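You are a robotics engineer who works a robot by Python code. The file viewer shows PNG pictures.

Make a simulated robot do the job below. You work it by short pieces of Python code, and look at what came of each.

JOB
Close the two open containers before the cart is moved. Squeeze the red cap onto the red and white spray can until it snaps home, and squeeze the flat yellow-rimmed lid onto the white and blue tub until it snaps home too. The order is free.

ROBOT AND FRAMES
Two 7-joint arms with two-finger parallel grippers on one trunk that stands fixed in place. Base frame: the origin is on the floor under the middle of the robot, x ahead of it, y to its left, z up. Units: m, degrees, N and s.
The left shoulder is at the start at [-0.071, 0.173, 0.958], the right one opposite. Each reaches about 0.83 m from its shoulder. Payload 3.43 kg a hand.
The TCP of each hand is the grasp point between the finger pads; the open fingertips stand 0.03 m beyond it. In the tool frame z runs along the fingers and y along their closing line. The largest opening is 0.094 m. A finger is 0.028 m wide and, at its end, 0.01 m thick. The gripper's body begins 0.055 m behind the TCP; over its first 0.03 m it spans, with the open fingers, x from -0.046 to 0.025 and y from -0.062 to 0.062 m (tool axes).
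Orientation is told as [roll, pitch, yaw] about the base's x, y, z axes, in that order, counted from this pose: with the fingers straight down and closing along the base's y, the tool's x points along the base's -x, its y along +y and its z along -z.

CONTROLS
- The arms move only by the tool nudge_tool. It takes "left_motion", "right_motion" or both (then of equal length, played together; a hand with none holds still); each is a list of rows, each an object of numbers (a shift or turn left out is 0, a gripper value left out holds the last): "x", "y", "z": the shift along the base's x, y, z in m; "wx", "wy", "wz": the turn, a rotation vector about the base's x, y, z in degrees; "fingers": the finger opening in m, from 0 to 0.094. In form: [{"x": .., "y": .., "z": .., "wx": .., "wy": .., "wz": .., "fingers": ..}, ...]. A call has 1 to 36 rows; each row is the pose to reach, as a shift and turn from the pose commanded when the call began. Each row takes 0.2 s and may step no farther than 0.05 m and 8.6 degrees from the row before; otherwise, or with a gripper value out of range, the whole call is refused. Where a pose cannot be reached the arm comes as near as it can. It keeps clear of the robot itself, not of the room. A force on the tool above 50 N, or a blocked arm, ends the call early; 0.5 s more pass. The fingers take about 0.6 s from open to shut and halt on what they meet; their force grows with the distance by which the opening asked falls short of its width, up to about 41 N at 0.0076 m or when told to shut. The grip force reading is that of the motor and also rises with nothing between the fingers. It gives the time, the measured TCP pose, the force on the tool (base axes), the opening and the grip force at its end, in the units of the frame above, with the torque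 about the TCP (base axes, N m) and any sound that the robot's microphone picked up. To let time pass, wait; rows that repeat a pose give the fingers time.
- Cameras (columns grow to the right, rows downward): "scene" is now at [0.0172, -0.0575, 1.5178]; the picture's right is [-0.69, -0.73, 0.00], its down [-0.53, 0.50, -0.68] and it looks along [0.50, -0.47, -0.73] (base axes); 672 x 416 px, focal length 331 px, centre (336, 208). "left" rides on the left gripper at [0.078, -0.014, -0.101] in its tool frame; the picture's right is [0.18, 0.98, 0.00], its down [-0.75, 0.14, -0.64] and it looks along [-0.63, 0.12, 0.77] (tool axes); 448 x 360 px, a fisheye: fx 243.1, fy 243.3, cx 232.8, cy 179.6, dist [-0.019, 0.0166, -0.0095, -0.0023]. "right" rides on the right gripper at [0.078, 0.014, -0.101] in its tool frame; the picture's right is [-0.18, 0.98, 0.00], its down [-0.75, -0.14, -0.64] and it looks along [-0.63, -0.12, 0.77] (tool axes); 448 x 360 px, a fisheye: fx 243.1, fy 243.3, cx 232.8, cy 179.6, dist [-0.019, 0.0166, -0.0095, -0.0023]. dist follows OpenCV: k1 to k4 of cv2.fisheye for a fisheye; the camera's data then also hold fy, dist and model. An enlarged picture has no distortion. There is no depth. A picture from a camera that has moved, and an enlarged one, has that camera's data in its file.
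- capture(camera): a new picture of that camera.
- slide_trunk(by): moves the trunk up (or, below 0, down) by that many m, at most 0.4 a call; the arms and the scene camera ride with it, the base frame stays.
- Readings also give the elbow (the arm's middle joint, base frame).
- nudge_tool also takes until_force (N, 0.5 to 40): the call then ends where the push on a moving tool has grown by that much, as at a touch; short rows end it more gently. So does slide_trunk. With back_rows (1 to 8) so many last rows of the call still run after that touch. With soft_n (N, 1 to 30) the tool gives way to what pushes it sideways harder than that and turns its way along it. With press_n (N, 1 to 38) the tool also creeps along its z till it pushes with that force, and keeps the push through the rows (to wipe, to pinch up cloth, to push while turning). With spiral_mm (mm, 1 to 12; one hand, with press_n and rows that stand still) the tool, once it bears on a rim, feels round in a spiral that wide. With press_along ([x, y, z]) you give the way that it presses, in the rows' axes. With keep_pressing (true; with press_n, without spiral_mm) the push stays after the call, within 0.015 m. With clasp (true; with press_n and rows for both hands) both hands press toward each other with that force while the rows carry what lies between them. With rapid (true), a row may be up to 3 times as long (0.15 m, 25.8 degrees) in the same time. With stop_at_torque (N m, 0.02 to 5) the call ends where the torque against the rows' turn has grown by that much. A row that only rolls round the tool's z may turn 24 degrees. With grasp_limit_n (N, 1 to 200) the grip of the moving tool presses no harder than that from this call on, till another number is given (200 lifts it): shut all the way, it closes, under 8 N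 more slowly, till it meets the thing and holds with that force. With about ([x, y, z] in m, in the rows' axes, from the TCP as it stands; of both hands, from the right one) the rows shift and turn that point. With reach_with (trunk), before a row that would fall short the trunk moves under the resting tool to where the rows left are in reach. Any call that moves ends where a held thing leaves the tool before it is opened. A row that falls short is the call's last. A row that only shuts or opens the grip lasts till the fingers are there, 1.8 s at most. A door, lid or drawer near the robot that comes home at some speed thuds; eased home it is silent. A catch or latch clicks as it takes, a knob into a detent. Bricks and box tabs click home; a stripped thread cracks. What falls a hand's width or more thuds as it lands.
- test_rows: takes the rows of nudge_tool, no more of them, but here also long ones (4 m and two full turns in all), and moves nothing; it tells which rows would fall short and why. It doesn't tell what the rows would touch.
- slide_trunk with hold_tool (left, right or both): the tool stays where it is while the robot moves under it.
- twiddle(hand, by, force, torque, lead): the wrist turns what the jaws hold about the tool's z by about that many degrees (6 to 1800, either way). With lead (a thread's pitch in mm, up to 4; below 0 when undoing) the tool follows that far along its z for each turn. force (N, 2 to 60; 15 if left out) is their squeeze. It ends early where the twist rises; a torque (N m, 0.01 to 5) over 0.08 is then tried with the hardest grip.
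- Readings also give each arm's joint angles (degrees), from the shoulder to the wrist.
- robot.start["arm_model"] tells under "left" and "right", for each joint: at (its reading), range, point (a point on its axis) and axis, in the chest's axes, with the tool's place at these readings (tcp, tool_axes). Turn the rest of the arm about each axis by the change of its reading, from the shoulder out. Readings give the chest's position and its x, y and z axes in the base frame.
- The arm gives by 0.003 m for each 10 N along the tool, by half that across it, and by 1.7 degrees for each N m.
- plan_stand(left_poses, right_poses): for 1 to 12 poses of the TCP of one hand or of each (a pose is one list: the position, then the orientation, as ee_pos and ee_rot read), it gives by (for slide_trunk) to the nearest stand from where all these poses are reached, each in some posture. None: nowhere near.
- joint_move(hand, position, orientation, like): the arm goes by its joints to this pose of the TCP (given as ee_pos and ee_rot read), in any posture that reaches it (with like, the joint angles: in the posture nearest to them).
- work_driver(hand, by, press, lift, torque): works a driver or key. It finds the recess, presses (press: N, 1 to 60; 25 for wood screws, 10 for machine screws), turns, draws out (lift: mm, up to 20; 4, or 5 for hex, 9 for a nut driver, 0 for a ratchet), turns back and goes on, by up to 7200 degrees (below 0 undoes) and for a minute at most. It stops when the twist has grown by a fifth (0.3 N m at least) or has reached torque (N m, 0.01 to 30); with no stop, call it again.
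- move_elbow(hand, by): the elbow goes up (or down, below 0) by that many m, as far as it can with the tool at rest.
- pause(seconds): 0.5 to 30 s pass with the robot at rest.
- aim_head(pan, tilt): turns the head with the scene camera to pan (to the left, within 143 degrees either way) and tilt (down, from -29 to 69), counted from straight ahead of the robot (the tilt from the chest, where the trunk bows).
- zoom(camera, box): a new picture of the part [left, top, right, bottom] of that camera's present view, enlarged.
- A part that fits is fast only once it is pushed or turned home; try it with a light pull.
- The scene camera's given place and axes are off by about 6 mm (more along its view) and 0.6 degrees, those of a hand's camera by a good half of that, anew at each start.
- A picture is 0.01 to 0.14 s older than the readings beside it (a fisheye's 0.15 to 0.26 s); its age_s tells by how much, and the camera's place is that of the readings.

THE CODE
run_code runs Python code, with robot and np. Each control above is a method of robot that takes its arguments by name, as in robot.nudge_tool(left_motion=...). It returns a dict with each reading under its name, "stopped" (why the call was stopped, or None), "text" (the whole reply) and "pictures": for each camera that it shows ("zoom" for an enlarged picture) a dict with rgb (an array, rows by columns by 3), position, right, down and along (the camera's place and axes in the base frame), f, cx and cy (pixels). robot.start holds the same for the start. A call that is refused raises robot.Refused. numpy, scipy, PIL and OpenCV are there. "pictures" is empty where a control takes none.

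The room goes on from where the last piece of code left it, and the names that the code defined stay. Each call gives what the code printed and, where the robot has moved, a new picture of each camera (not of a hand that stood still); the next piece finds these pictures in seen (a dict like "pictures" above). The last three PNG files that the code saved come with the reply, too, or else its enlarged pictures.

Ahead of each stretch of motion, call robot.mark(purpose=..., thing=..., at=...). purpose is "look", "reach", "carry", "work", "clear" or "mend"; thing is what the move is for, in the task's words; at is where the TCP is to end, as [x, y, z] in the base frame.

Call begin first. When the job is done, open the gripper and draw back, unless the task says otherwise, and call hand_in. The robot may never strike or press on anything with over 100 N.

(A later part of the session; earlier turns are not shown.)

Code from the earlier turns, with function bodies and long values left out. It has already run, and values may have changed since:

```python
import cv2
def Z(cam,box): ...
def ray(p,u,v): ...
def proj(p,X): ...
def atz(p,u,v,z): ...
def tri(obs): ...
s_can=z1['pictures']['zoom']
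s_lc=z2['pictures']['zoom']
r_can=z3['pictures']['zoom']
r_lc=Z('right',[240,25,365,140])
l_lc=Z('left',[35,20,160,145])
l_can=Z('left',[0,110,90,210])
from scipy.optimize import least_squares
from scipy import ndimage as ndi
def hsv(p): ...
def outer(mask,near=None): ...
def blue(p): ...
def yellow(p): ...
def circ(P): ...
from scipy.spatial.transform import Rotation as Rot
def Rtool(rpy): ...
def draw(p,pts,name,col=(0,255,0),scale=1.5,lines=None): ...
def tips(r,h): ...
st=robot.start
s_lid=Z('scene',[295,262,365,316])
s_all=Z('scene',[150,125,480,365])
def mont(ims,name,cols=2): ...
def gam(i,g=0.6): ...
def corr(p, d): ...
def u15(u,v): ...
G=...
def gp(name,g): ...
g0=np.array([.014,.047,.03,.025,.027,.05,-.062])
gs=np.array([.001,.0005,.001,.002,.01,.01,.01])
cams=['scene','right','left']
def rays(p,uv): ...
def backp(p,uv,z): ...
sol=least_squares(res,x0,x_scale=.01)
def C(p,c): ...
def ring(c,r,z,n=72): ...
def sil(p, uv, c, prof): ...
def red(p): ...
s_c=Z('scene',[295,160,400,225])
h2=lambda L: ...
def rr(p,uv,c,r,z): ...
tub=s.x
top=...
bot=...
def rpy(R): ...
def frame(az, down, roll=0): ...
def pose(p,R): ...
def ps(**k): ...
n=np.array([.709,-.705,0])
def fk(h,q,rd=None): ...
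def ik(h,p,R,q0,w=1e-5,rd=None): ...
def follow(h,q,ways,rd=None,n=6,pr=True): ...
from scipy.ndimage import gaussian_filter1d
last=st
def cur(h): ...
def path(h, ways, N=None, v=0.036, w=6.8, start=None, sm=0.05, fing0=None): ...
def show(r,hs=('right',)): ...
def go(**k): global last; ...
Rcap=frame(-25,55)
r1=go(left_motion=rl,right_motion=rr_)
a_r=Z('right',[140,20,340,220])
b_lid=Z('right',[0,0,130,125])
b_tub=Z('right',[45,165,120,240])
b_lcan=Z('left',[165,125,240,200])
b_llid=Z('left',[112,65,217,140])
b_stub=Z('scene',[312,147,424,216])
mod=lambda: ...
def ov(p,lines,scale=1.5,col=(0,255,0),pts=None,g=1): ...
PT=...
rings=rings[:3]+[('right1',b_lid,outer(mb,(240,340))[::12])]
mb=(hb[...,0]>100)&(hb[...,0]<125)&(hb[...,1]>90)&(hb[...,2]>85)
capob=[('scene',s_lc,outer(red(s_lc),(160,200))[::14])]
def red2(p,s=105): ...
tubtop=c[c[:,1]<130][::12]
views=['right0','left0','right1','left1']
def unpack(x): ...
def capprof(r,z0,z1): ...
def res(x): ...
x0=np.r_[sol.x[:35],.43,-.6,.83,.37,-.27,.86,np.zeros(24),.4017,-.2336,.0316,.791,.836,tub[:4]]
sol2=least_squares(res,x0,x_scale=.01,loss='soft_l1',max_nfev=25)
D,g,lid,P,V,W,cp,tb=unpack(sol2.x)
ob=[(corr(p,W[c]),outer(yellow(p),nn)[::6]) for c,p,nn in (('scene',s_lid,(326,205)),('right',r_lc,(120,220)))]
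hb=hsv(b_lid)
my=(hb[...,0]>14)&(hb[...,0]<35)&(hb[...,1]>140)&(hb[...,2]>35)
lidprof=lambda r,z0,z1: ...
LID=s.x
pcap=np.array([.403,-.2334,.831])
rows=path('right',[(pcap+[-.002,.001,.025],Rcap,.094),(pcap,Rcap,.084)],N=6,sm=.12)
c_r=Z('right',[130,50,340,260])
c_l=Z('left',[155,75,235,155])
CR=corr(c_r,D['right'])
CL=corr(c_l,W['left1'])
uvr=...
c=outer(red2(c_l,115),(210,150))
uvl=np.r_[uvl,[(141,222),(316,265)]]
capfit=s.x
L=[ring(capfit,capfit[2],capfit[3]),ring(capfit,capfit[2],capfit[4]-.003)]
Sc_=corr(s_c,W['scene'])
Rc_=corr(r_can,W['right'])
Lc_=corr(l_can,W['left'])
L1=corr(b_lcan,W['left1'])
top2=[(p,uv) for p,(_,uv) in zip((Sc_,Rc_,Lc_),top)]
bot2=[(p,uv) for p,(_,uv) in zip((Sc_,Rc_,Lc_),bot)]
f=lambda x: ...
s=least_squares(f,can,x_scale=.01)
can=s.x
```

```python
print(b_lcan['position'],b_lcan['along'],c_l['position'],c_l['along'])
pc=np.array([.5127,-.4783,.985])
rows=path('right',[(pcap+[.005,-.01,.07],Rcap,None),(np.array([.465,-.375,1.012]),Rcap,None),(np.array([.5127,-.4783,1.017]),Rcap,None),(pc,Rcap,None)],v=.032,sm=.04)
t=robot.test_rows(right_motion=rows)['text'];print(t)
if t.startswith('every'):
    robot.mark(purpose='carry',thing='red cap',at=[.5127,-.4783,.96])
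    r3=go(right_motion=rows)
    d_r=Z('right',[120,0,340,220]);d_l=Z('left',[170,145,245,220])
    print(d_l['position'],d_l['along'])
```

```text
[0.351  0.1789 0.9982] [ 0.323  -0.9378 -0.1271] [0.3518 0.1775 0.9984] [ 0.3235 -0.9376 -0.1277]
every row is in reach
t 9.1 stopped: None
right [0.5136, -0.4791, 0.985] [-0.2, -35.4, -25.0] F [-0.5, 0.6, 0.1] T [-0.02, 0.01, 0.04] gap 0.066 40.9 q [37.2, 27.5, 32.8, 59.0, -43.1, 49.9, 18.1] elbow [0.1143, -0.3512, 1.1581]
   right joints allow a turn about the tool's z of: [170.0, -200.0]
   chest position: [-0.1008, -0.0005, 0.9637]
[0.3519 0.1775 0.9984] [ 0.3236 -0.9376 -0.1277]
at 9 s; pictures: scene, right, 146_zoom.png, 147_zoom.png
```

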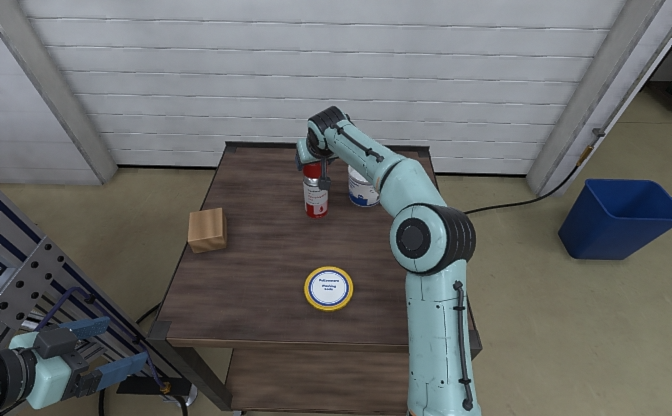

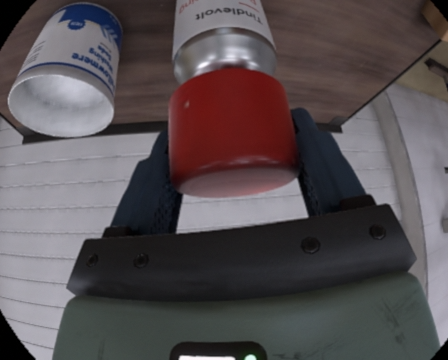

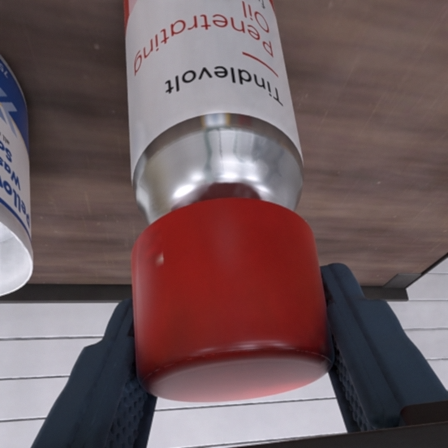

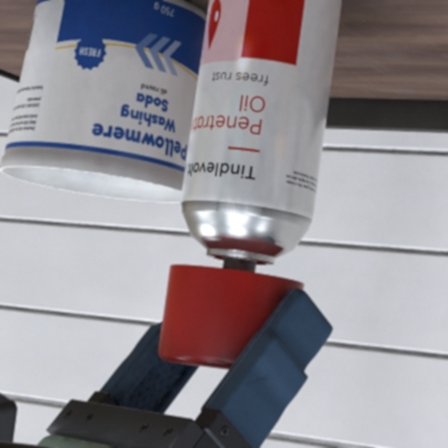

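```python
DR=corr(d_r,D['right']);DL=corr(d_l,D['left'])
def azel(p,uv):
    d=rays(p,uv);return np.degrees(np.arctan2(d[:,1],d[:,0])),np.degrees(np.arcsin(d[:,2]))
def rect(p,c,half=(.06,.06),res=.0002):
    # the picture redrawn on an upright plane through c, facing the camera
    c=np.array(c,float);d=c-p['position'];d[2]=0;d/=np.linalg.norm(d);r=np.array([d[1],-d[0],0])
    a=np.arange(-half[0],half[0]+1e-9,res);b=np.arange(half[1],-half[1]-1e-9,-res);A,B=np.meshgrid(a,b)
    X=c+A[...,None]*r+B[...,None]*np.array([0,0,1.]);uv=proj(p,X.reshape(-1,3)).reshape(*A.shape,2).astype(np.float32)
    return cv2.remap(np.ascontiguousarray(p['rgb']),uv[...,0],uv[...,1],cv2.INTER_CUBIC),r,a,b
ims=[]
for p in (DR,DL):
    im,r,a,b=rect(p,[.5127,-.4783,.94]);print('right dir',r)
    for z in (.89,.90,.915,.95,.955,.97):
        i=np.argmin(abs(b-(z-.94)));row=im[i-2:i+3].astype(float).mean(0);gr=np.linalg.norm(gaussian_filter1d(row,1.5,axis=0,order=1),axis=1)
        l=np.where((a>-.039)&(a<-.029))[0];h=np.where((a<.039)&(a>.027))[0]
        el,eh=a[l[gr[l].argmax()]],a[h[gr[h].argmax()]];print(z,'%.4f %.4f mid %.4f w %.4f'%(el,eh,(el+eh)/2,eh-el))
    im=gam(im,.7)
    for x in (-.033,0,.033): im[::4,np.argmin(abs(a-x))]=(0,255,0)
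    ims.append(im)
mont(ims,'a.png')
d_tub=Z('right',[0,0,135,145])
```

```text
right dir [-0.5135 -0.8581  0.    ]
0.89 -0.0344 0.0332 mid -0.0006 w 0.0676
0.9 -0.0324 0.0332 mid 0.0004 w 0.0656
0.915 -0.0328 0.0314 mid -0.0007 w 0.0642
0.95 -0.0330 0.0346 mid 0.0008 w 0.0676
0.955 -0.0332 0.0344 mid 0.0006 w 0.0676
0.97 -0.0328 0.0342 mid 0.0007 w 0.0670
right dir [-0.972  -0.2351  0.    ]
0.89 -0.0328 0.0312 mid -0.0008 w 0.0640
0.9 -0.0328 0.0312 mid -0.0008 w 0.0640
0.915 -0.0330 0.0298 mid -0.0016 w 0.0628
0.95 -0.0302 0.0306 mid 0.0002 w 0.0608
0.955 -0.0342 0.0314 mid -0.0014 w 0.0656
0.97 -0.0326 0.0312 mid -0.0007 w 0.0638
at 9 s; pictures: a.png
```

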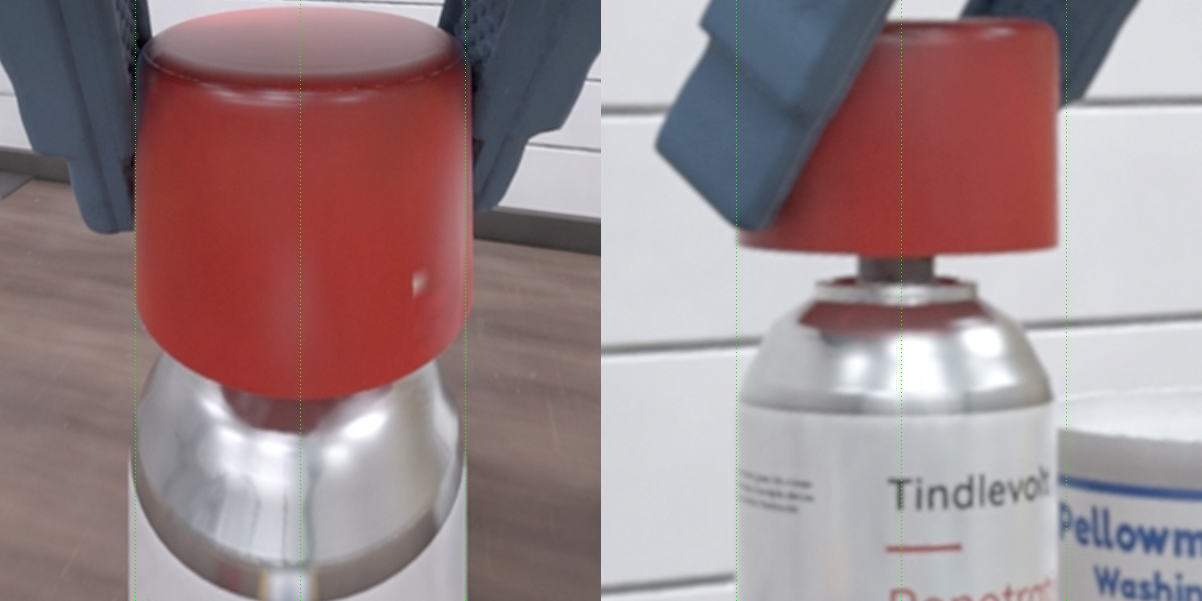

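```python
robot.mark(purpose='carry',thing='red cap',at=[.513,-.477,.958])
r4=go(right_motion=[dict(y=.001,z=-.005),dict(y=.0016,z=-.010),dict(y=.0016,z=-.015),dict(y=.0016,z=-.020)]+[dict(y=.0016,z=-.020-.002*i) for i in range(1,9)],until_force=5)
def look_can():
    a=corr(Z('right',[120,0,340,220]),D['right']);b=corr(Z('left',[170,145,245,220]),D['left']);ims=[]
    for p in (a,b):
        im,r,aa,bb=rect(p,[.5127,-.4783,.93]);im=gam(im,.7)
        for x in (-.033,0,.033): im[::4,np.argmin(abs(aa-x))]=(0,255,0)
        ims.append(im)
    mont(ims,'a.png')
look_can()
```

```text
t 11.3 stopped: stopped in row 9 (right hand): the force on the tool changed by as much as was asked; the commanded pose now lies on the row's line, as far along as the tool got
right [0.5112, -0.4778, 0.9622] [-0.2, -35.4, -25.0] F [0.2, 1.0, -0.8] T [-0.01, -0.02, -0.02] gap 0.066 41.1 q [37.7, 27.5, 31.4, 63.0, -43.7, 45.9, 20.0] elbow [0.1179, -0.3549, 1.1542]
   right joints allow a turn about the tool's z of: [200.0, -200.0]
   chest position: [-0.1009, -0.0004, 0.9636]
   stopped in row 9 (right hand): the force on the tool changed by as much as was asked; the commanded pose now lies on the row's line, as far along as the tool got
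at 11 s; pictures: scene, right, a.png
```

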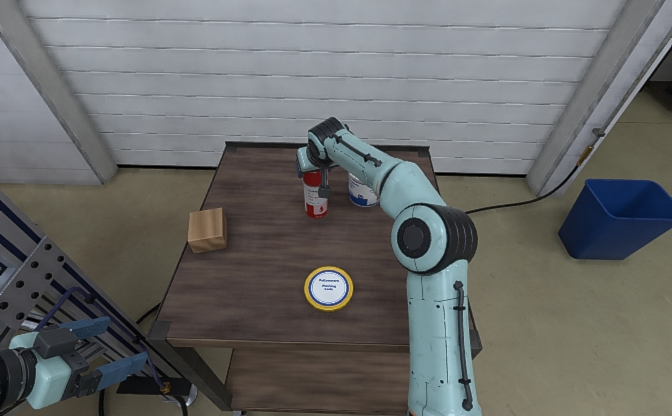

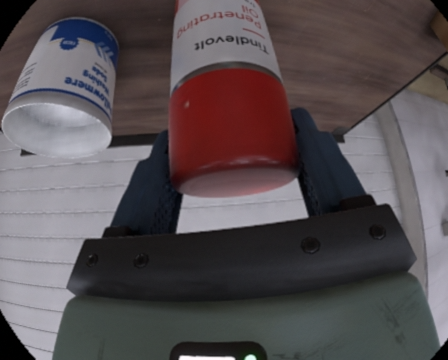

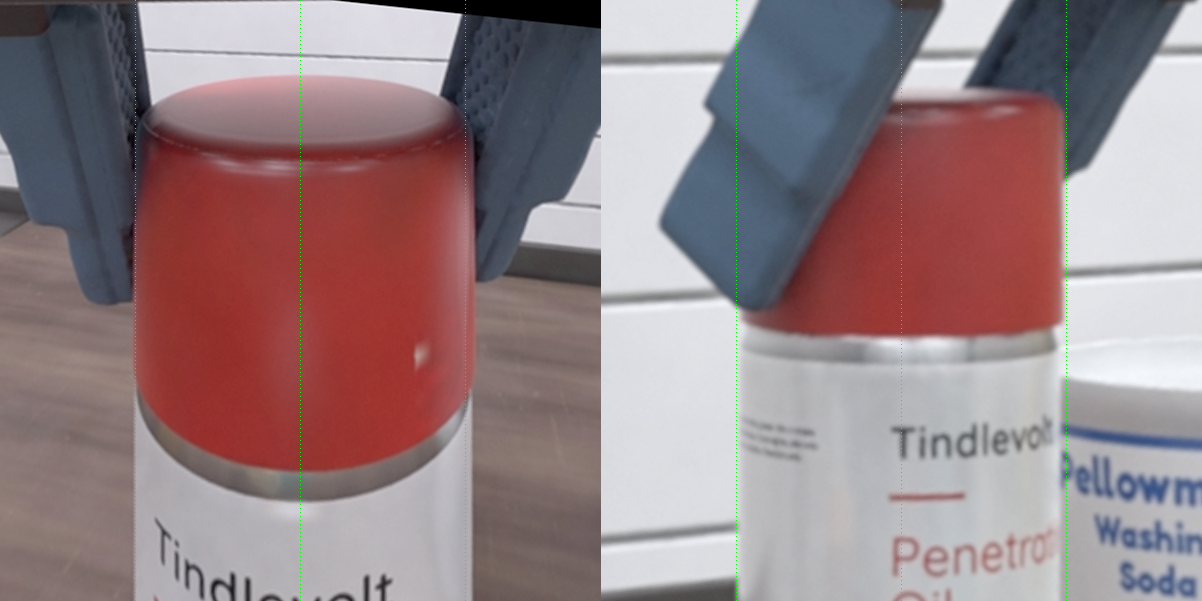

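```python
robot.mark(purpose='work',thing='red cap',at=[.5115,-.4778,.957])
r5=go(right_motion=[dict(x=0.)]*6,press_n=34,press_along=[0,0,-1])
look_can()
```

```text
t 12.7 stopped: None
right [0.5126, -0.4757, 0.9613] [-0.5, -36.4, -24.7] F [1.5, -4.4, 33.7] T [0.08, 0.51, 0.06] gap 0.066 40.9 q [37.6, 27.2, 30.8, 64.3, -44.2, 44.1, 20.8] elbow [0.1123, -0.3539, 1.1588]
   right joints allow a turn about the tool's z of: [200.0, -200.0]
   chest position: [-0.1006, 0.0012, 0.9628]
   heard: snap
at 13 s; pictures: scene, a.png
```

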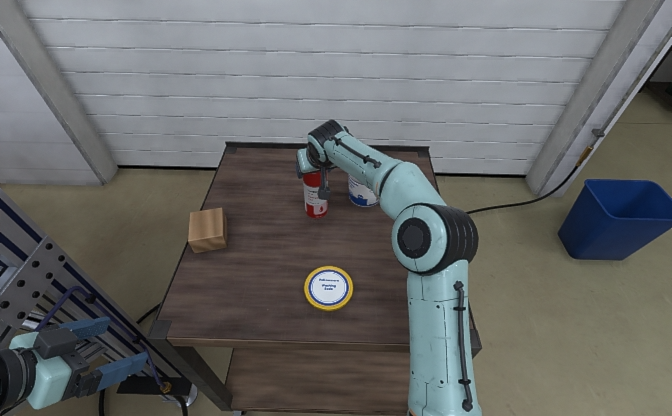

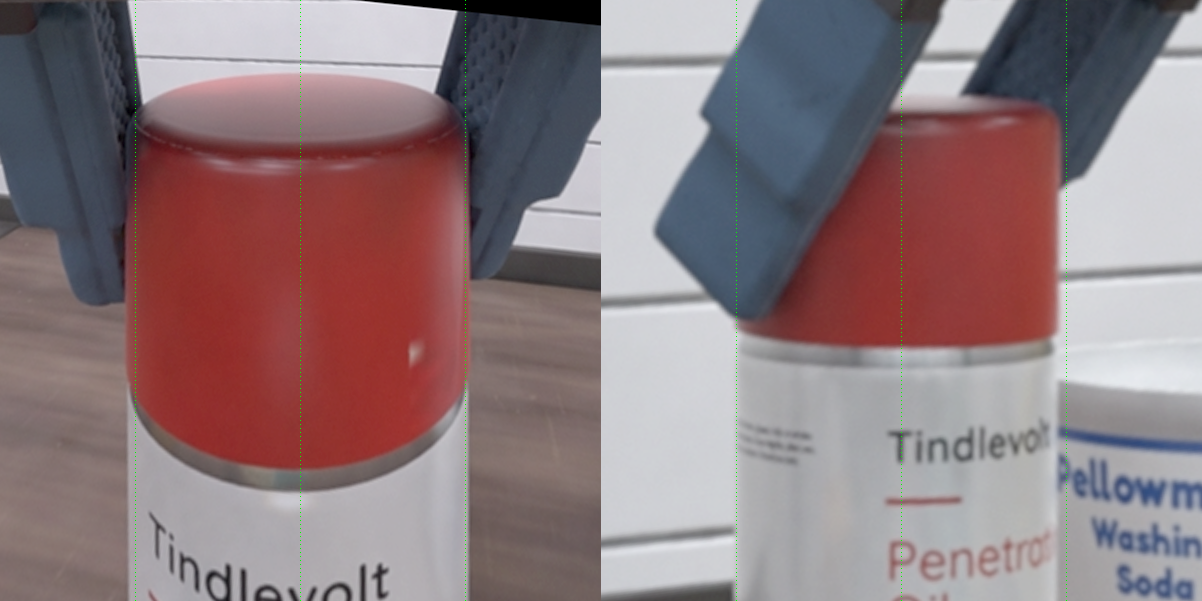

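```python
r=robot.capture(camera='right');print(r['text']);print(r.keys())
```

```text
taken
dict_keys(['stopped', 'text', 'taken', 'pictures'])
at 13 s; pictures: none, as the robot has not moved
```

```python
last=robot.pause(seconds=.5);show(last)
```

```text
t 13.2 stopped: None
right [0.5126, -0.4757, 0.9613] [-0.5, -36.4, -24.7] F [1.2, -4.3, 34.4] T [0.09, 0.45, 0.0] gap 0.066 40.7 q [37.6, 27.1, 30.8, 64.3, -44.2, 44.1, 20.8] elbow [0.1123, -0.3539, 1.1588]
   chest position: [-0.1005, 0.0012, 0.9627]
at 13 s; pictures: scene
```

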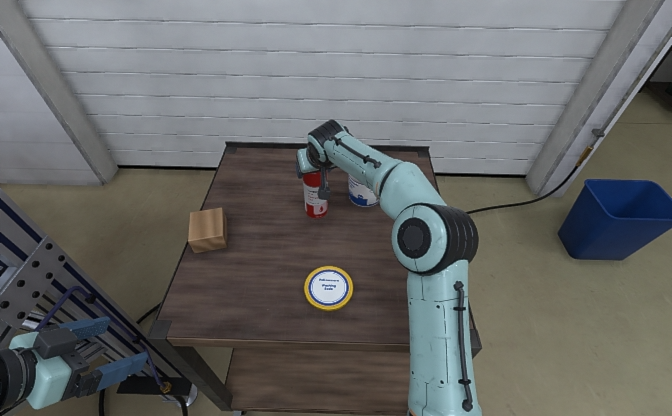

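```python
robot.mark(purpose='work',thing='red cap',at=[.5115,-.4778,.963])
r6=go(right_motion=[dict(z=.005),dict(z=.010),dict(z=.013),dict(z=.014)])
look_can()
```

```text
t 14.2 stopped: None
right [0.513, -0.4774, 0.9631] [-0.4, -35.8, -24.8] F [1.7, -2.9, 13.4] T [-0.03, 0.21, 0.02] gap 0.066 41.0 q [37.4, 27.4, 30.7, 63.4, -43.7, 45.2, 20.2] elbow [0.1159, -0.3521, 1.1503]
   right joints allow a turn about the tool's z of: [200.0, -200.0]
   chest position: [-0.101, -0.0008, 0.964]
at 14 s; pictures: scene, a.png
```

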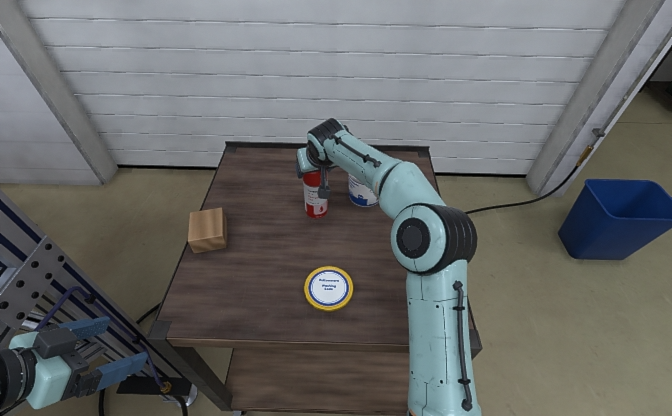

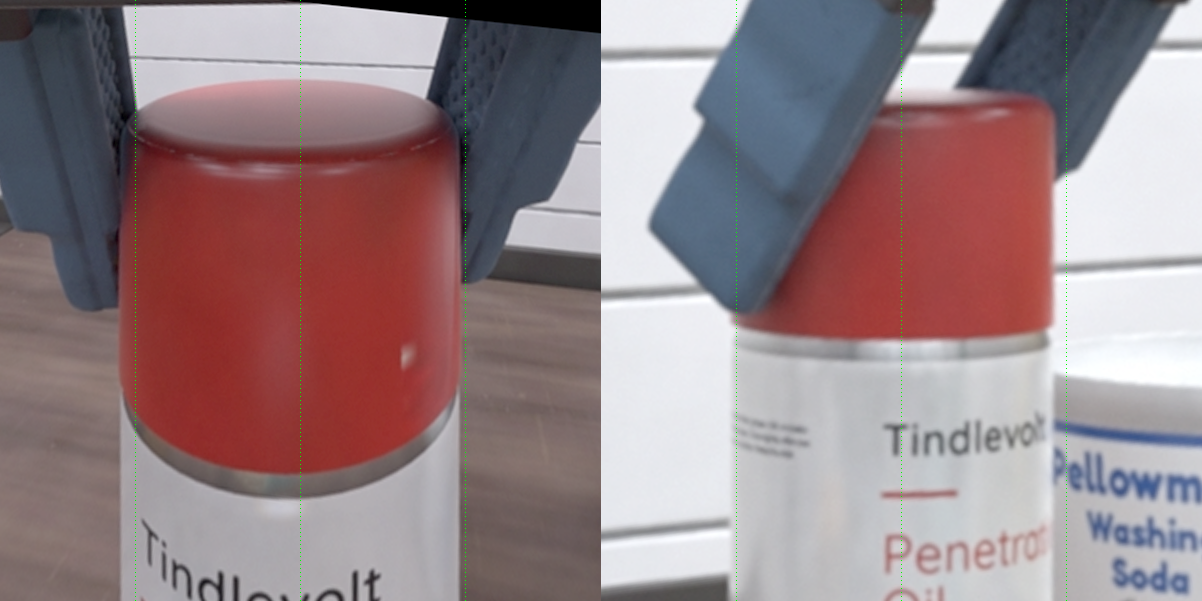

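```python
r7=go(right_motion=[dict(z=.005),dict(z=.010),dict(z=.012)])
look_can()
```

```text
t 15.2 stopped: None
right [0.5123, -0.4774, 0.9637] [-0.2, -35.4, -24.8] F [0.5, 0.2, -3.2] T [-0.04, 0.0, 0.0] gap 0.066 40.9 q [37.2, 27.5, 30.9, 62.5, -43.1, 46.3, 19.6] elbow [0.1181, -0.3505, 1.1545]
   right joints allow a turn about the tool's z of: [200.0, -200.0]
   chest position: [-0.0995, -0.0005, 0.9627]
at 15 s; pictures: scene, a.png
```

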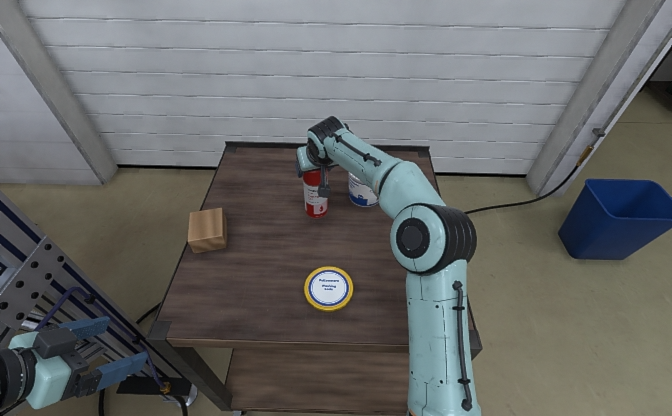

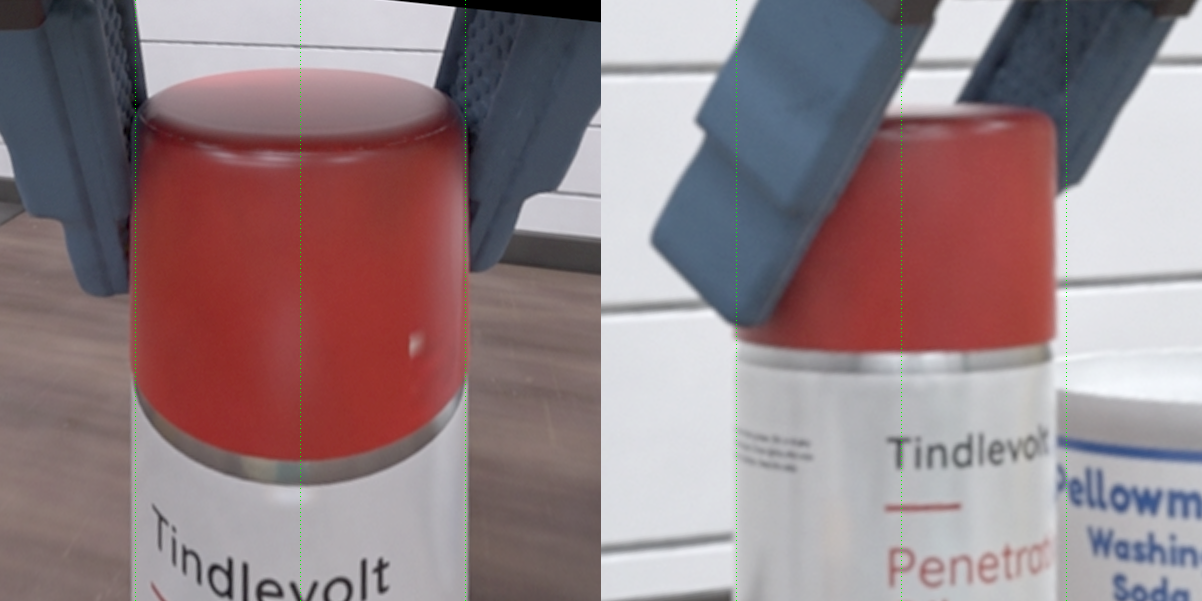

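```python
def U(az): return np.array([np.cos(np.radians(az)),np.sin(np.radians(az)),0])
lc0=np.array([.3046,-.3326,0]);Rp=frame(-65,80);pb=lc0+U(-65)*.076+[0,0,.8295]
p,R=cur('right')
robot.mark(purpose='clear',thing='red cap',at=[float(v) for v in p-[0,0,.002]])
r8=go(right_motion=[dict(z=-.002),dict(z=-.002,fingers=.09)])
p,R=cur('right')
rows=path('right',[(p-R[:,2]*.04+U(-25)*-.035,Rcap,.09),(pb+[.015,-.008,.075],frame(-60,77),.05),(pb+[0,0,.015],Rp,.05)],sm=.07)
t=robot.test_rows(right_motion=rows)['text'];print(t)
if t.startswith('every') and last['right_finger_gap']>.085:
    robot.mark(purpose='reach',thing='yellow-rimmed lid',at=[float(v) for v in pb])
    r9=go(right_motion=rows)
    e_r=Z('right',[100,0,360,200]);e_l=Z('left',[125,80,235,205])
```

```text
t 16.0 stopped: None
right [0.5135, -0.4767, 0.9657] [-0.2, -35.4, -24.8] F [-0.3, 0.3, -0.1] T [0.0, 0.02, -0.03] gap 0.0895 0.0 q [37.2, 27.3, 30.8, 62.8, -43.1, 46.1, 19.7] elbow [0.1144, -0.3529, 1.1534]
   right joints allow a turn about the tool's z of: [200.0, -200.0]
   chest position: [-0.0996, -0.0004, 0.9628]
every row is in reach
t 18.9 stopped: None
right [0.3355, -0.4022, 0.8411] [-0.1, -9.9, -65.1] F [-0.3, 0.1, 0.9] T [0.01, -0.01, -0.02] gap 0.049 0.1 q [37.0, 14.1, 20.5, 101.9, -38.4, 47.3, 67.6] elbow [0.0678, -0.3316, 1.2037]
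   right joints allow a turn about the tool's z of: [110.0, -250.0]
   chest position: [-0.0995, -0.0004, 0.9628]
at 19 s; pictures: scene, right, 172_zoom.png, 173_zoom.png
```

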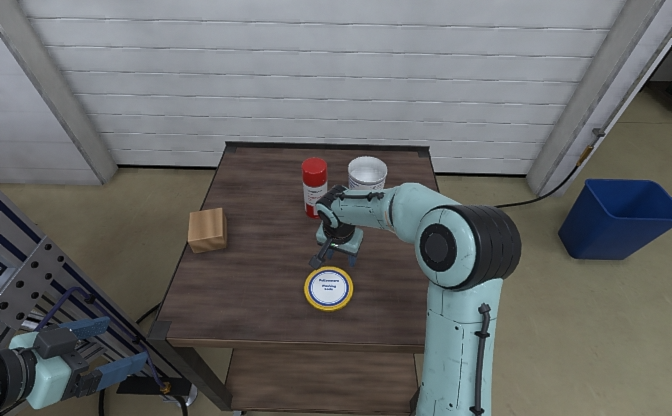

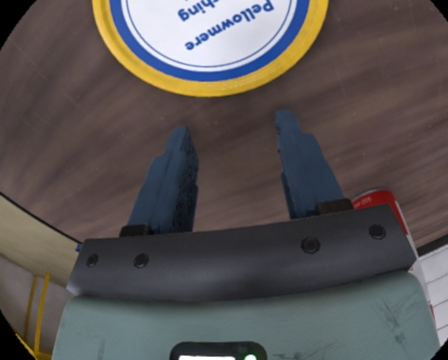

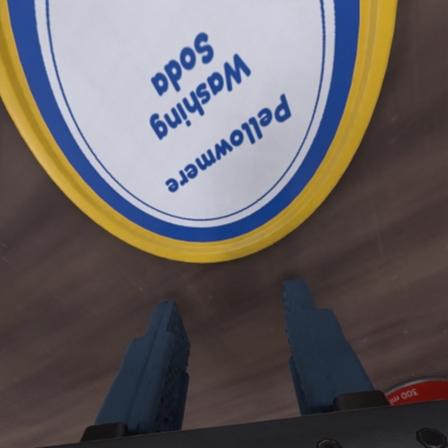

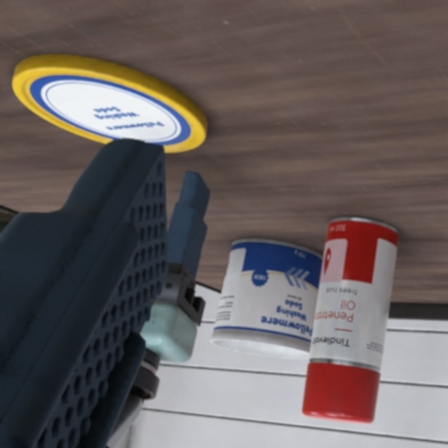

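```python
ER=corr(e_r,D['right']);EL=corr(e_l,D['left'])
hb=hsv(e_r);mb=(hb[...,0]>100)&(hb[...,0]<125)&(hb[...,1]>130)&(hb[...,2]>70)
lab,_=ndi.label(mb);m=lab==lab[234,205]
pts=np.array([(u,np.where(m[:,u])[0].max()) for u in range(20,355,8)],float)
for rb in (.0476,.0485):
    s=least_squares(lambda x:rr(ER,pts,x[:2],rb,x[2]),[.3,-.33,.8],x_scale=.01);print(rb,s.x,s.fun.std())
tp=np.array(tips(last,'right'));print(tp)
e2=corr(Z('left',[140,90,200,150]),D['left'])
mont([ov(e2,[ring(LID,LID[2],LID[3]),ring(LID,LID[2],LID[4]),ring(LID,.0476,.8015)],pts=tp,g=.7),ov(ER,[ring(LID,LID[2],LID[4]),ring(LID,.0476,.8015)],pts=tp,g=.7)],'a.png')
qn=np.array(last['right_joint angles'])
p,R=cur('right')
def long_rows(h,ways):
    p0,Ra=cur(h);return [dict(zip(('x','y','z','wx','wy','wz'),[float(t) for t in (*(p-p0),*np.degrees(Rot.from_matrix(R@Ra.T).as_rotvec()))])) for p,R in ways]
for az,dn in ((-70,0),(-75,2),(-80,0),(-80,4)):
    lc1=lc0-U(-65)*.109;Rg=frame(az,dn,-90);pg=lc1+[0,0,.799]-Rg[:,2]*(.058-.013+.03)
    ways=[(pb-U(-65)*.12,Rp),(pb-U(-65)*.14+[0,0,.05],frame(-65,70,-15)),(pg+[0,0,.06],frame(az,25,-75)),(pg-Rg[:,2]*.03,Rg),(pg,Rg),(pg+[.02,-.04,.08],Rg),(np.array([.41,-.57,.95]),frame(-55,8,-90))]
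    print(az,dn,robot.test_rows(right_motion=long_rows('right',ways))['text'])
```

```text
0.0476 [ 0.3042 -0.331   0.8028] 0.00010524956920377311
0.0485 [ 0.3041 -0.3313  0.8005] 0.00010723958206669211
[[ 0.3212 -0.4297  0.814 ]
 [ 0.3096 -0.4047  0.8092]
 [ 0.3121 -0.4339  0.814 ]
 [ 0.3005 -0.4089  0.8092]
 [ 0.3657 -0.4091  0.8139]
 [ 0.354  -0.3841  0.8091]
 [ 0.3747 -0.4049  0.8139]
 [ 0.3631 -0.3799  0.8091]]
-70 0 every row is in reach
-75 2 every row is in reach
-80 0 every row is in reach
-80 4 every row is in reach
at 19 s; pictures: scene, a.png
```

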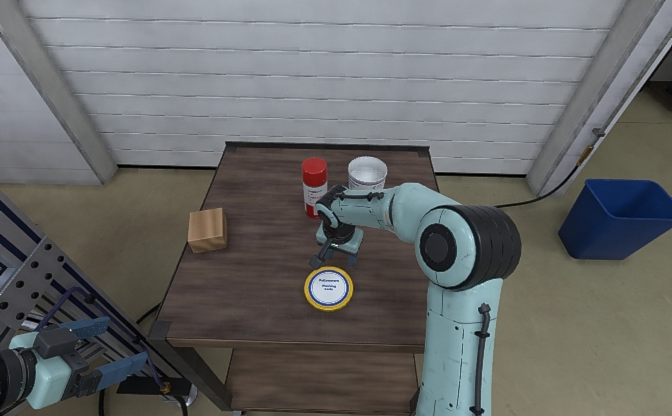

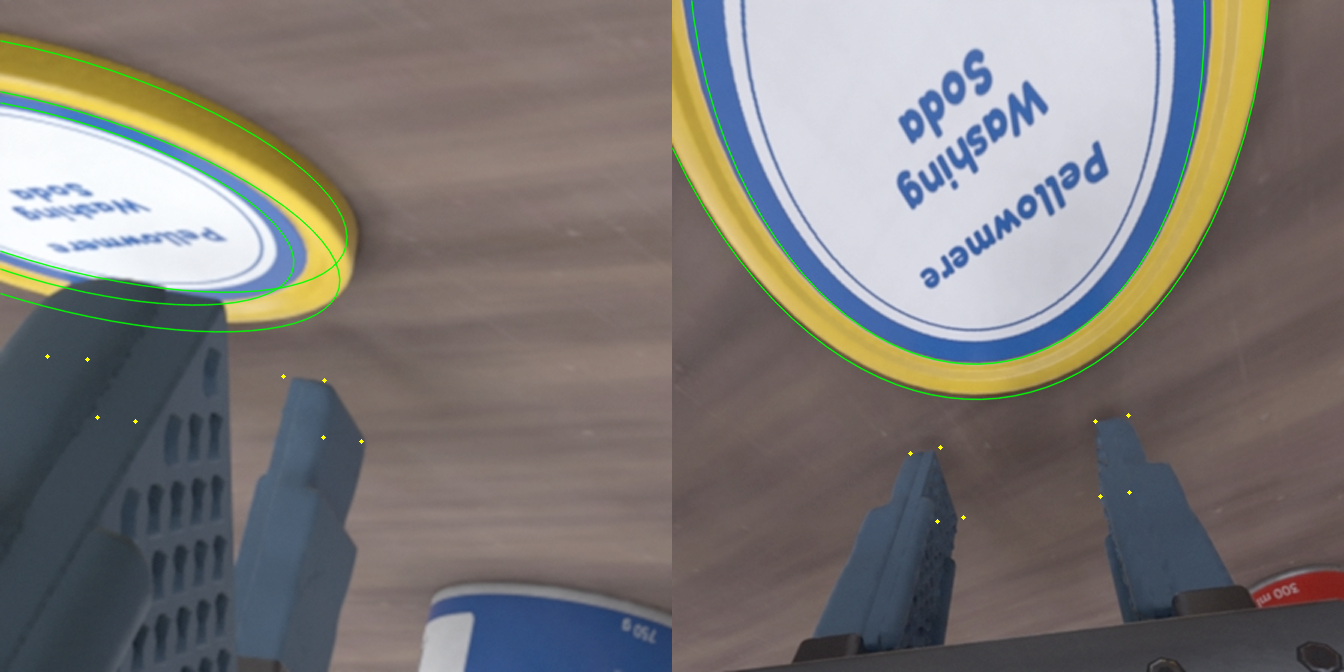

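```python
Ed=np.r_[backp(corr(s_all,W['scene']),[(79,369),(300,375),(586,383)],.793),backp(corr(l_lc,W['left']),[(251,0),(447,257)],.793),backp(corr(r_lc,W['right']),[(295,0),(447,184)],.793)]
dist=(lc0-Ed)@n;print(dist)
slide=(dist.mean()-.025)/(U(-65)@n);print(slide)
p,R=cur('right');pe=p+[0,0,-.013]-U(-65)*(slide+.015)
robot.mark(purpose='work',thing='yellow-rimmed lid',at=[float(v) for v in pe])
Ls=slide+.015
rows=[dict(z=-.007),dict(z=-.0125,x=float(-U(-65)[0]*.002),y=float(-U(-65)[1]*.002))]
for u in (.07,.15,.26,.39,.52,.65,.77,.88,.96,1.):
    d=-U(-65)*Ls*u;rows.append(dict(x=float(d[0]),y=float(d[1]),z=-.013))
if .1<slide<.116:
    r10=go(right_motion=rows)
    f_r=Z('right',[100,0,360,200]);f_l=Z('left',[70,40,190,160]);f_s=Z('scene',[240,280,360,370])
```

```text
[0.1271 0.1271 0.1273 0.1273 0.1228 0.1265 0.1242]
0.10764614862750442
t 21.7 stopped: None
right [0.2832, -0.2908, 0.8304] [0.0, -10.0, -65.1] F [0.0, 0.1, 0.0] T [0.01, -0.02, -0.02] gap 0.049 0.1 q [29.1, 7.4, 24.4, 123.4, -48.2, 42.1, 92.6] elbow [0.0475, -0.3015, 1.2284]
   right joints allow a turn about the tool's z of: [80.0, -270.0]
   chest position: [-0.0996, -0.0004, 0.9625]
at 22 s; pictures: scene, right, 182_zoom.png, 183_zoom.png, 184_zoom.png
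```

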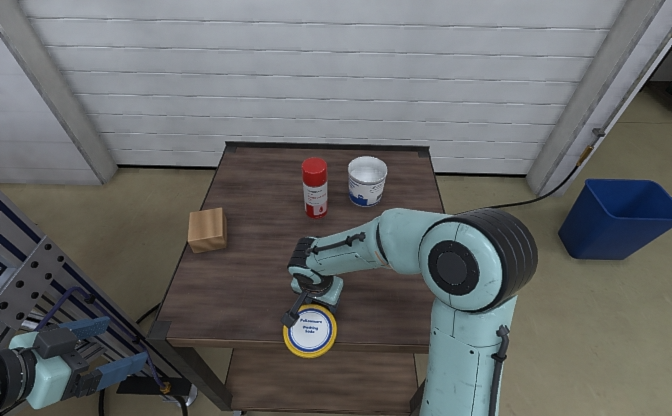

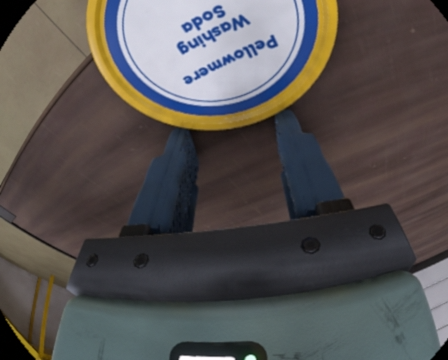

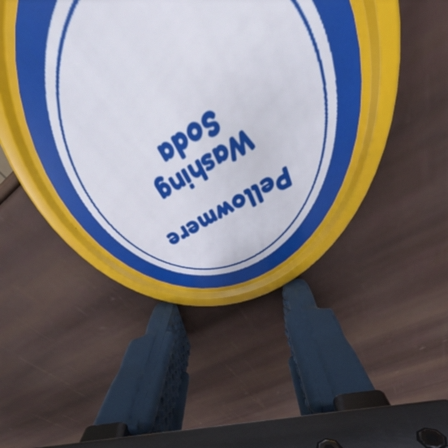

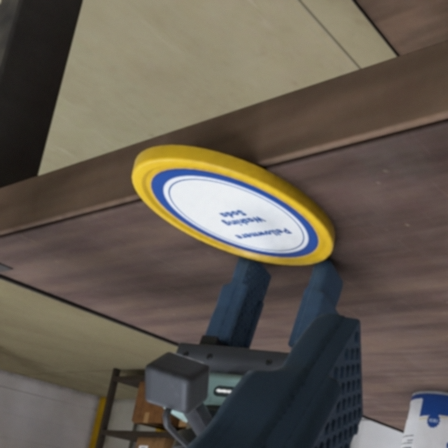

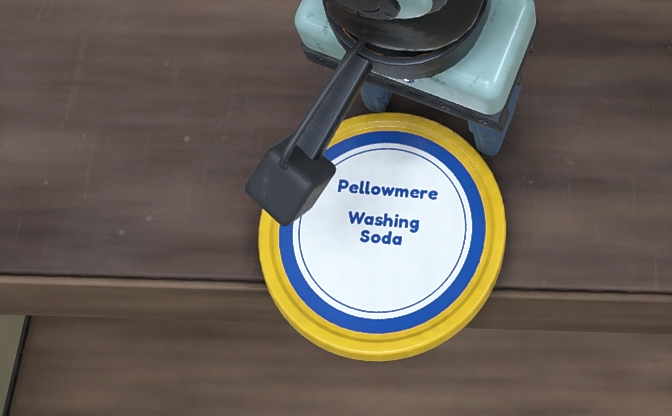

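```python
FS=corr(f_s,W['scene']);FR=corr(f_r,D['right'])
c=outer(blue(f_s),(382,232));c=c[(c[:,0]>345)|(c[:,1]>235)];hull=cv2.convexHull(c.astype(np.int32))[:,0].astype(float)
print('scene',circ(backp(FS,hull,.8012)))
hb=hsv(f_r);mb=(hb[...,0]>100)&(hb[...,0]<125)&(hb[...,1]>130)&(hb[...,2]>60)
lab,_=ndi.label(mb);m=lab==lab[281,205];pts=np.array([(u,np.where(m[:,u])[0].max()) for u in range(22,355,8)],float)
s=least_squares(lambda x:rr(FR,pts,x[:2],.0476,x[2]),[.26,-.23,.8],x_scale=.01);print('right',s.x)
lc1=np.array([*(s.x[:2]+circ(backp(FS,hull,.8012))[0])/2,0]);Ee=backp(FS,[(100,276),(600,292)],.793);print(lc1,(lc1-Ee)@n)
def box(xs,ys,zs,k=4): return np.array([[x,y,z] for x in np.linspace(*xs,k) for y in np.linspace(*ys,k) for z in np.linspace(*zs,k)])
def handpts(gap):
    g=gap/2
    return np.r_[box((-.014,.014),(g,g+.01),(.01,.03)),box((-.014,.014),(-g-.01,-g),(.01,.03)),box((-.016,.016),(g,g+.018),(-.055,.012)),box((-.016,.016),(-g-.018,-g),(-.055,.012)),box((-.046,.025),(-.062,.062),(-.11,-.055)),box((-.05,.05),(-.05,.05),(-.25,-.11)),box((.055,.105),(-.01,.04),(-.125,-.08))]
def poses(h,rows):
    p0,Ra=cur(h);f=last[h+'_finger_gap']
    for r in rows:
        f=r.get('fingers',f);yield p0+[r.get(k,0) for k in 'xyz'],Rot.from_rotvec([r.get(k,0) for k in('wx','wy','wz')],degrees=True).as_matrix()@Ra,f
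def dcyl(X,c,r,z0,z1):
    a=np.linalg.norm(X[:,:2]-c[:2],axis=1)-r;b=np.maximum(z0-X[:,2],X[:,2]-z1);return (np.hypot(np.maximum(a,0),np.maximum(b,0))+np.minimum(np.maximum(a,b),0)).min()
def dtab(X):
    a=-(X-Ee[0])@n;b=X[:,2]-.793;return (np.hypot(np.maximum(a,0),np.maximum(b,0))+np.minimum(np.maximum(a,b),0)).min()
AZ=-72;Rg=frame(AZ,1,-90);pg=lc1+[0,0,.7985]-Rg[:,2]*(.058-.013+.03);ppre=pg-Rg[:,2]*.03
p,R=cur('right')
rows=path('right',[(p+[0,0,.045],frame(-65,76,-4),.049),(pg+[0.005,-.015,.075],frame(AZ,38,-55),.04),(ppre+[0,0,.035]-U(AZ)*.005,frame(AZ,10,-83),.036),(ppre,Rg,.036)],sm=.04,w=7.2)
print(len(rows),robot.test_rows(right_motion=rows)['text'])
q=np.array(last['right_joint angles']);pL,RL=cur('left');XL=pL+handpts(.094)@RL.T
for p_,R_,f_ in poses('right',rows):
    X=p_+handpts(f_)@R_.T;q,er=ik('right',p_,R_,q,rd=last);J=fk('right',q,last)[2];arm=np.r_[np.linspace(J[3],J[4],4),np.linspace(J[4],J[5],8)]
    print(p_.round(3),'lid %.3f tab %.3f left %.3f'%(dcyl(X,lc1,.058,.793,.803),dtab(X),np.linalg.norm(arm[:,None]-XL[None],axis=2).min()),q.round(0),round(er,3))
```

```text
scene (array([ 0.252 , -0.2324]), np.float64(0.0025157085453217823), np.float64(0.0004854544666544898))
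right [ 0.2566 -0.2321  0.8037]
[ 0.2543 -0.2322  0.    ] [0.0198 0.021 ]
19 every row is in reach
[ 0.283 -0.291  0.839] lid 0.005 tab 0.014 left 0.293 [ 29.   6.  25. 124. -48.  43.  92.] 0.0
[ 0.282 -0.289  0.859] lid 0.023 tab 0.033 left 0.290 [ 28.   3.  26. 124. -48.  46.  90.] 0.0
[ 0.279 -0.281  0.873] lid 0.035 tab 0.045 left 0.276 [ 26.   2.  28. 125. -51.  50.  91.] 0.0
[ 0.274 -0.268  0.875] lid 0.035 tab 0.045 left 0.251 [ 23.   3.  30. 127. -57.  55.  95.] 0.0
[ 0.268 -0.254  0.875] lid 0.033 tab 0.043 left 0.225 [ 19.   5.  32. 129. -62.  60.  99.] 0.0
[ 0.262 -0.24   0.875] lid 0.031 tab 0.041 left 0.202 [ 16.   8.  34. 130. -66.  66. 102.] 0.0
[ 0.257 -0.226  0.875] lid 0.030 tab 0.040 left 0.182 [ 12.  11.  35. 132. -70.  72. 105.] 0.0
[ 0.251 -0.212  0.875] lid 0.028 tab 0.038 left 0.166 [  8.  14.  36. 133. -72.  78. 106.] 0.0
[ 0.245 -0.198  0.875] lid 0.028 tab 0.038 left 0.157 [  4.  18.  36. 134. -74.  85. 108.] 0.0
[ 0.24  -0.185  0.874] lid 0.027 tab 0.042 left 0.153 [ -1.  23.  36. 135. -75.  91. 108.] 0.0
[ 0.235 -0.173  0.871] lid 0.024 tab 0.044 left 0.152 [ -5.  28.  35. 135. -76.  97. 109.] 0.0
[ 0.232 -0.164  0.865] lid 0.019 tab 0.043 left 0.151 [ -8.  33.  33. 134. -76. 102. 109.] 0.0
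[ 0.229 -0.156  0.858] lid 0.016 tab 0.041 left 0.152 [-11.  39.  31. 132. -76. 107. 109.] 0.0
[ 0.227 -0.147  0.851] lid 0.017 tab 0.041 left 0.150 [-14.  44.  28. 131. -75. 112. 108.] 0.0
[ 0.224 -0.138  0.844] lid 0.020 tab 0.043 left 0.145 [-18.  49.  25. 129. -75. 115. 107.] 0.0
[ 0.222 -0.132  0.835] lid 0.023 tab 0.046 left 0.140 [-24.  53.  18. 127. -74. 115. 104.] 0.0
[ 0.221 -0.13   0.818] lid 0.021 tab 0.044 left 0.131 [-28.  58.  12. 125. -73. 115. 102.] 0.0
[ 0.222 -0.132  0.805] lid 0.020 tab 0.042 left 0.123 [-29.  62.   8. 123. -73. 115. 101.] 0.0
[ 0.222 -0.132  0.8  ] lid 0.021 tab 0.041 left 0.122 [-30.  64.   6. 122. -73. 115. 100.] 0.0
at 22 s; pictures: scene
```

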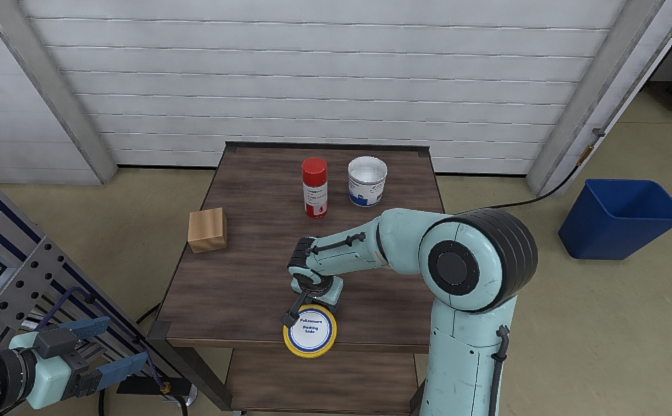

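```python
lc1=np.array([.257,-.233,0]);AZ=-75;Rg=frame(AZ,1.5,-90);pg=lc1+[0,0,.7985]-Rg[:,2]*(.058-.013+.03)
ppre=pg-U(AZ)*.027+[0,0,.003];Rpre=frame(AZ,5,-90)
p,R=cur('right')
rows=path('right',[(p+[0,0,.045],frame(-65,76,-4),.049),(pg+[0.005,-.015,.077],frame(AZ,39,-55),.04),(ppre+[0,0,.035]-U(AZ)*.005,frame(AZ,13,-83),.036),(ppre,Rpre,.036)],sm=.04,w=7.2)
t=robot.test_rows(right_motion=rows)['text'];cl=[dcyl(p_+handpts(f_)@R_.T,lc1,.058,.793,.803) for p_,R_,f_ in poses('right',rows)];print(t,np.round(cl,3))
if t.startswith('every') and min(cl[1:])>.012:
    robot.mark(purpose='reach',thing='yellow-rimmed lid',at=[float(v) for v in pg])
    r11=go(right_motion=rows)
    g_r=Z('right',[150,20,320,190]);g_l=Z('left',[60,20,190,150]);g_s=Z('scene',[240,290,360,400])
```

```text
every row is in reach [0.004 0.024 0.036 0.035 0.033 0.032 0.031 0.03  0.03  0.028 0.024 0.019
 0.018 0.02  0.022 0.02  0.018 0.019]
t 26.0 stopped: None
right [0.2306, -0.1342, 0.802] [-84.8, -0.1, 15.0] F [0.6, -0.4, 1.1] T [-0.02, -0.04, 0.02] gap 0.0381 0.0 q [-34.4, 60.1, 0.8, 120.7, -71.2, 107.1, 95.1] elbow [0.1981, -0.0629, 1.0933]
   right joints allow a turn about the tool's z of: [80.0, -270.0]
   chest position: [-0.0995, -0.0004, 0.963]
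at 26 s; pictures: scene, right, 190_zoom.png, 191_zoom.png, 192_zoom.png
```

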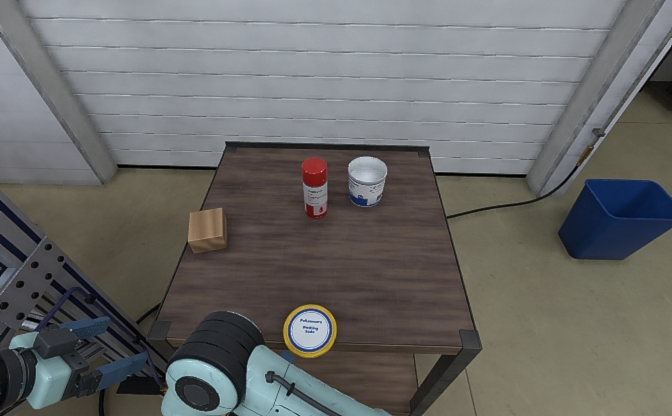

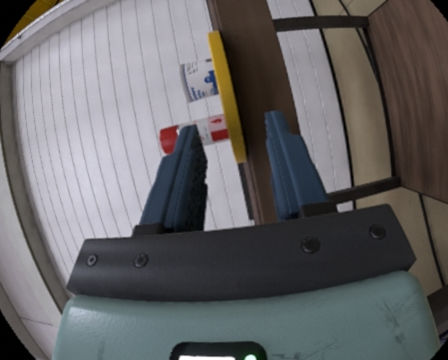

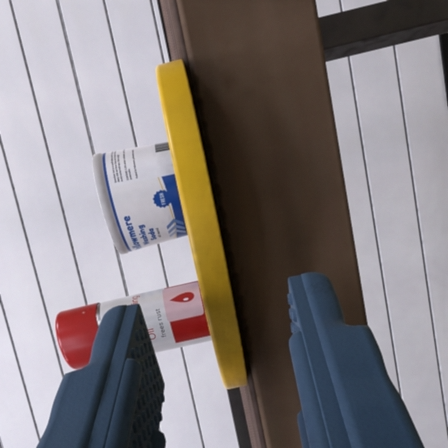

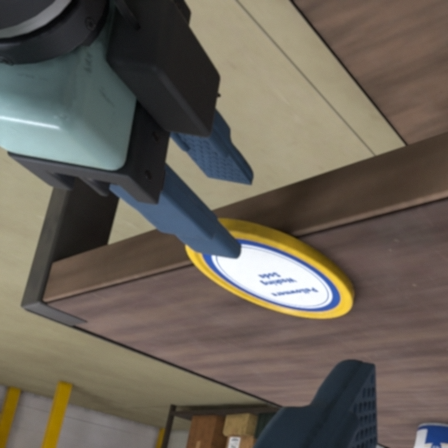

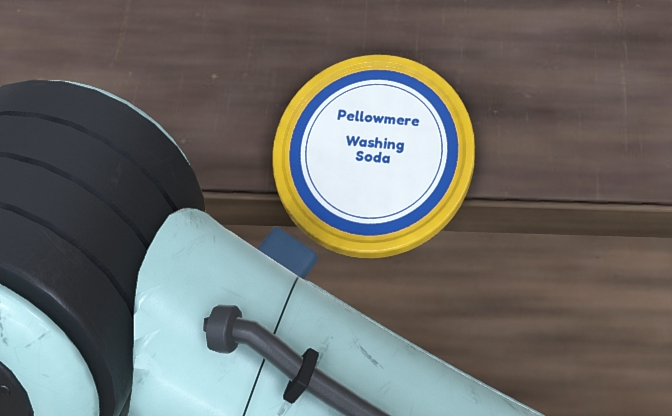

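```python
GR=corr(g_r,D['right']);GS=corr(g_s,W['scene'])
def ymask(p,s=130,v=60):
    hb=hsv(p);return (hb[...,0]>17)&(hb[...,0]<35)&(hb[...,1]>s)&(hb[...,2]>v)
c=outer(ymask(g_r,170,80),(200,220));az_,el_=azel(GR,c);print(GR['position'],az_.min(),az_.max())
half=np.radians(az_.max()-az_.min())/2;mid=(az_.max()+az_.min())/2
for R_ in (.057,.0578,.0585): print(R_,GR['position']+U(mid)*R_/np.sin(half))
dn_=.0578/np.sin(half)-.0578;k=abs(az_-mid)<1.5;print('z',GR['position'][2]+dn_*np.tan(np.radians([el_[k].min(),el_[k].max()])))
print('scene',circ(backp(GS,outer(blue(g_s),(374,152)),.8012)),circ(backp(GS,outer(ymask(g_s),(374,152)),.799)))
print('tip in scene',backp(GS,[(277,226),(320,255)],.8235),np.array(tips(last,'right'))[:4])
L=[ring(lc1,.0578,.793),ring(lc1,.0578,.803)]
mont([ov(GR,L,pts=tips(last,'right'),g=.6)],'a.png',cols=1)
```

```text
[ 0.1353 -0.0615  0.7991] -70.38715419244983 -39.57738702827762
0.057 [ 0.2584 -0.2372  0.7991]
0.0578 [ 0.2601 -0.2397  0.7991]
0.0585 [ 0.2617 -0.2418  0.7991]
z [0.795  0.8031]
scene (array([ 0.2574, -0.2339]), np.float64(0.04767968704450056), np.float64(0.0001680825820120949)) (array([ 0.2575, -0.2342]), np.float64(0.059142938477063575), np.float64(0.0005645204462693024))
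tip in scene [[ 0.2529 -0.1637  0.8235]
 [ 0.2255 -0.171   0.8235]] [[ 0.2523 -0.1611  0.8183]
 [ 0.2252 -0.1684  0.8182]
 [ 0.2525 -0.162   0.8282]
 [ 0.2254 -0.1692  0.8282]]
at 26 s; pictures: a.png
```

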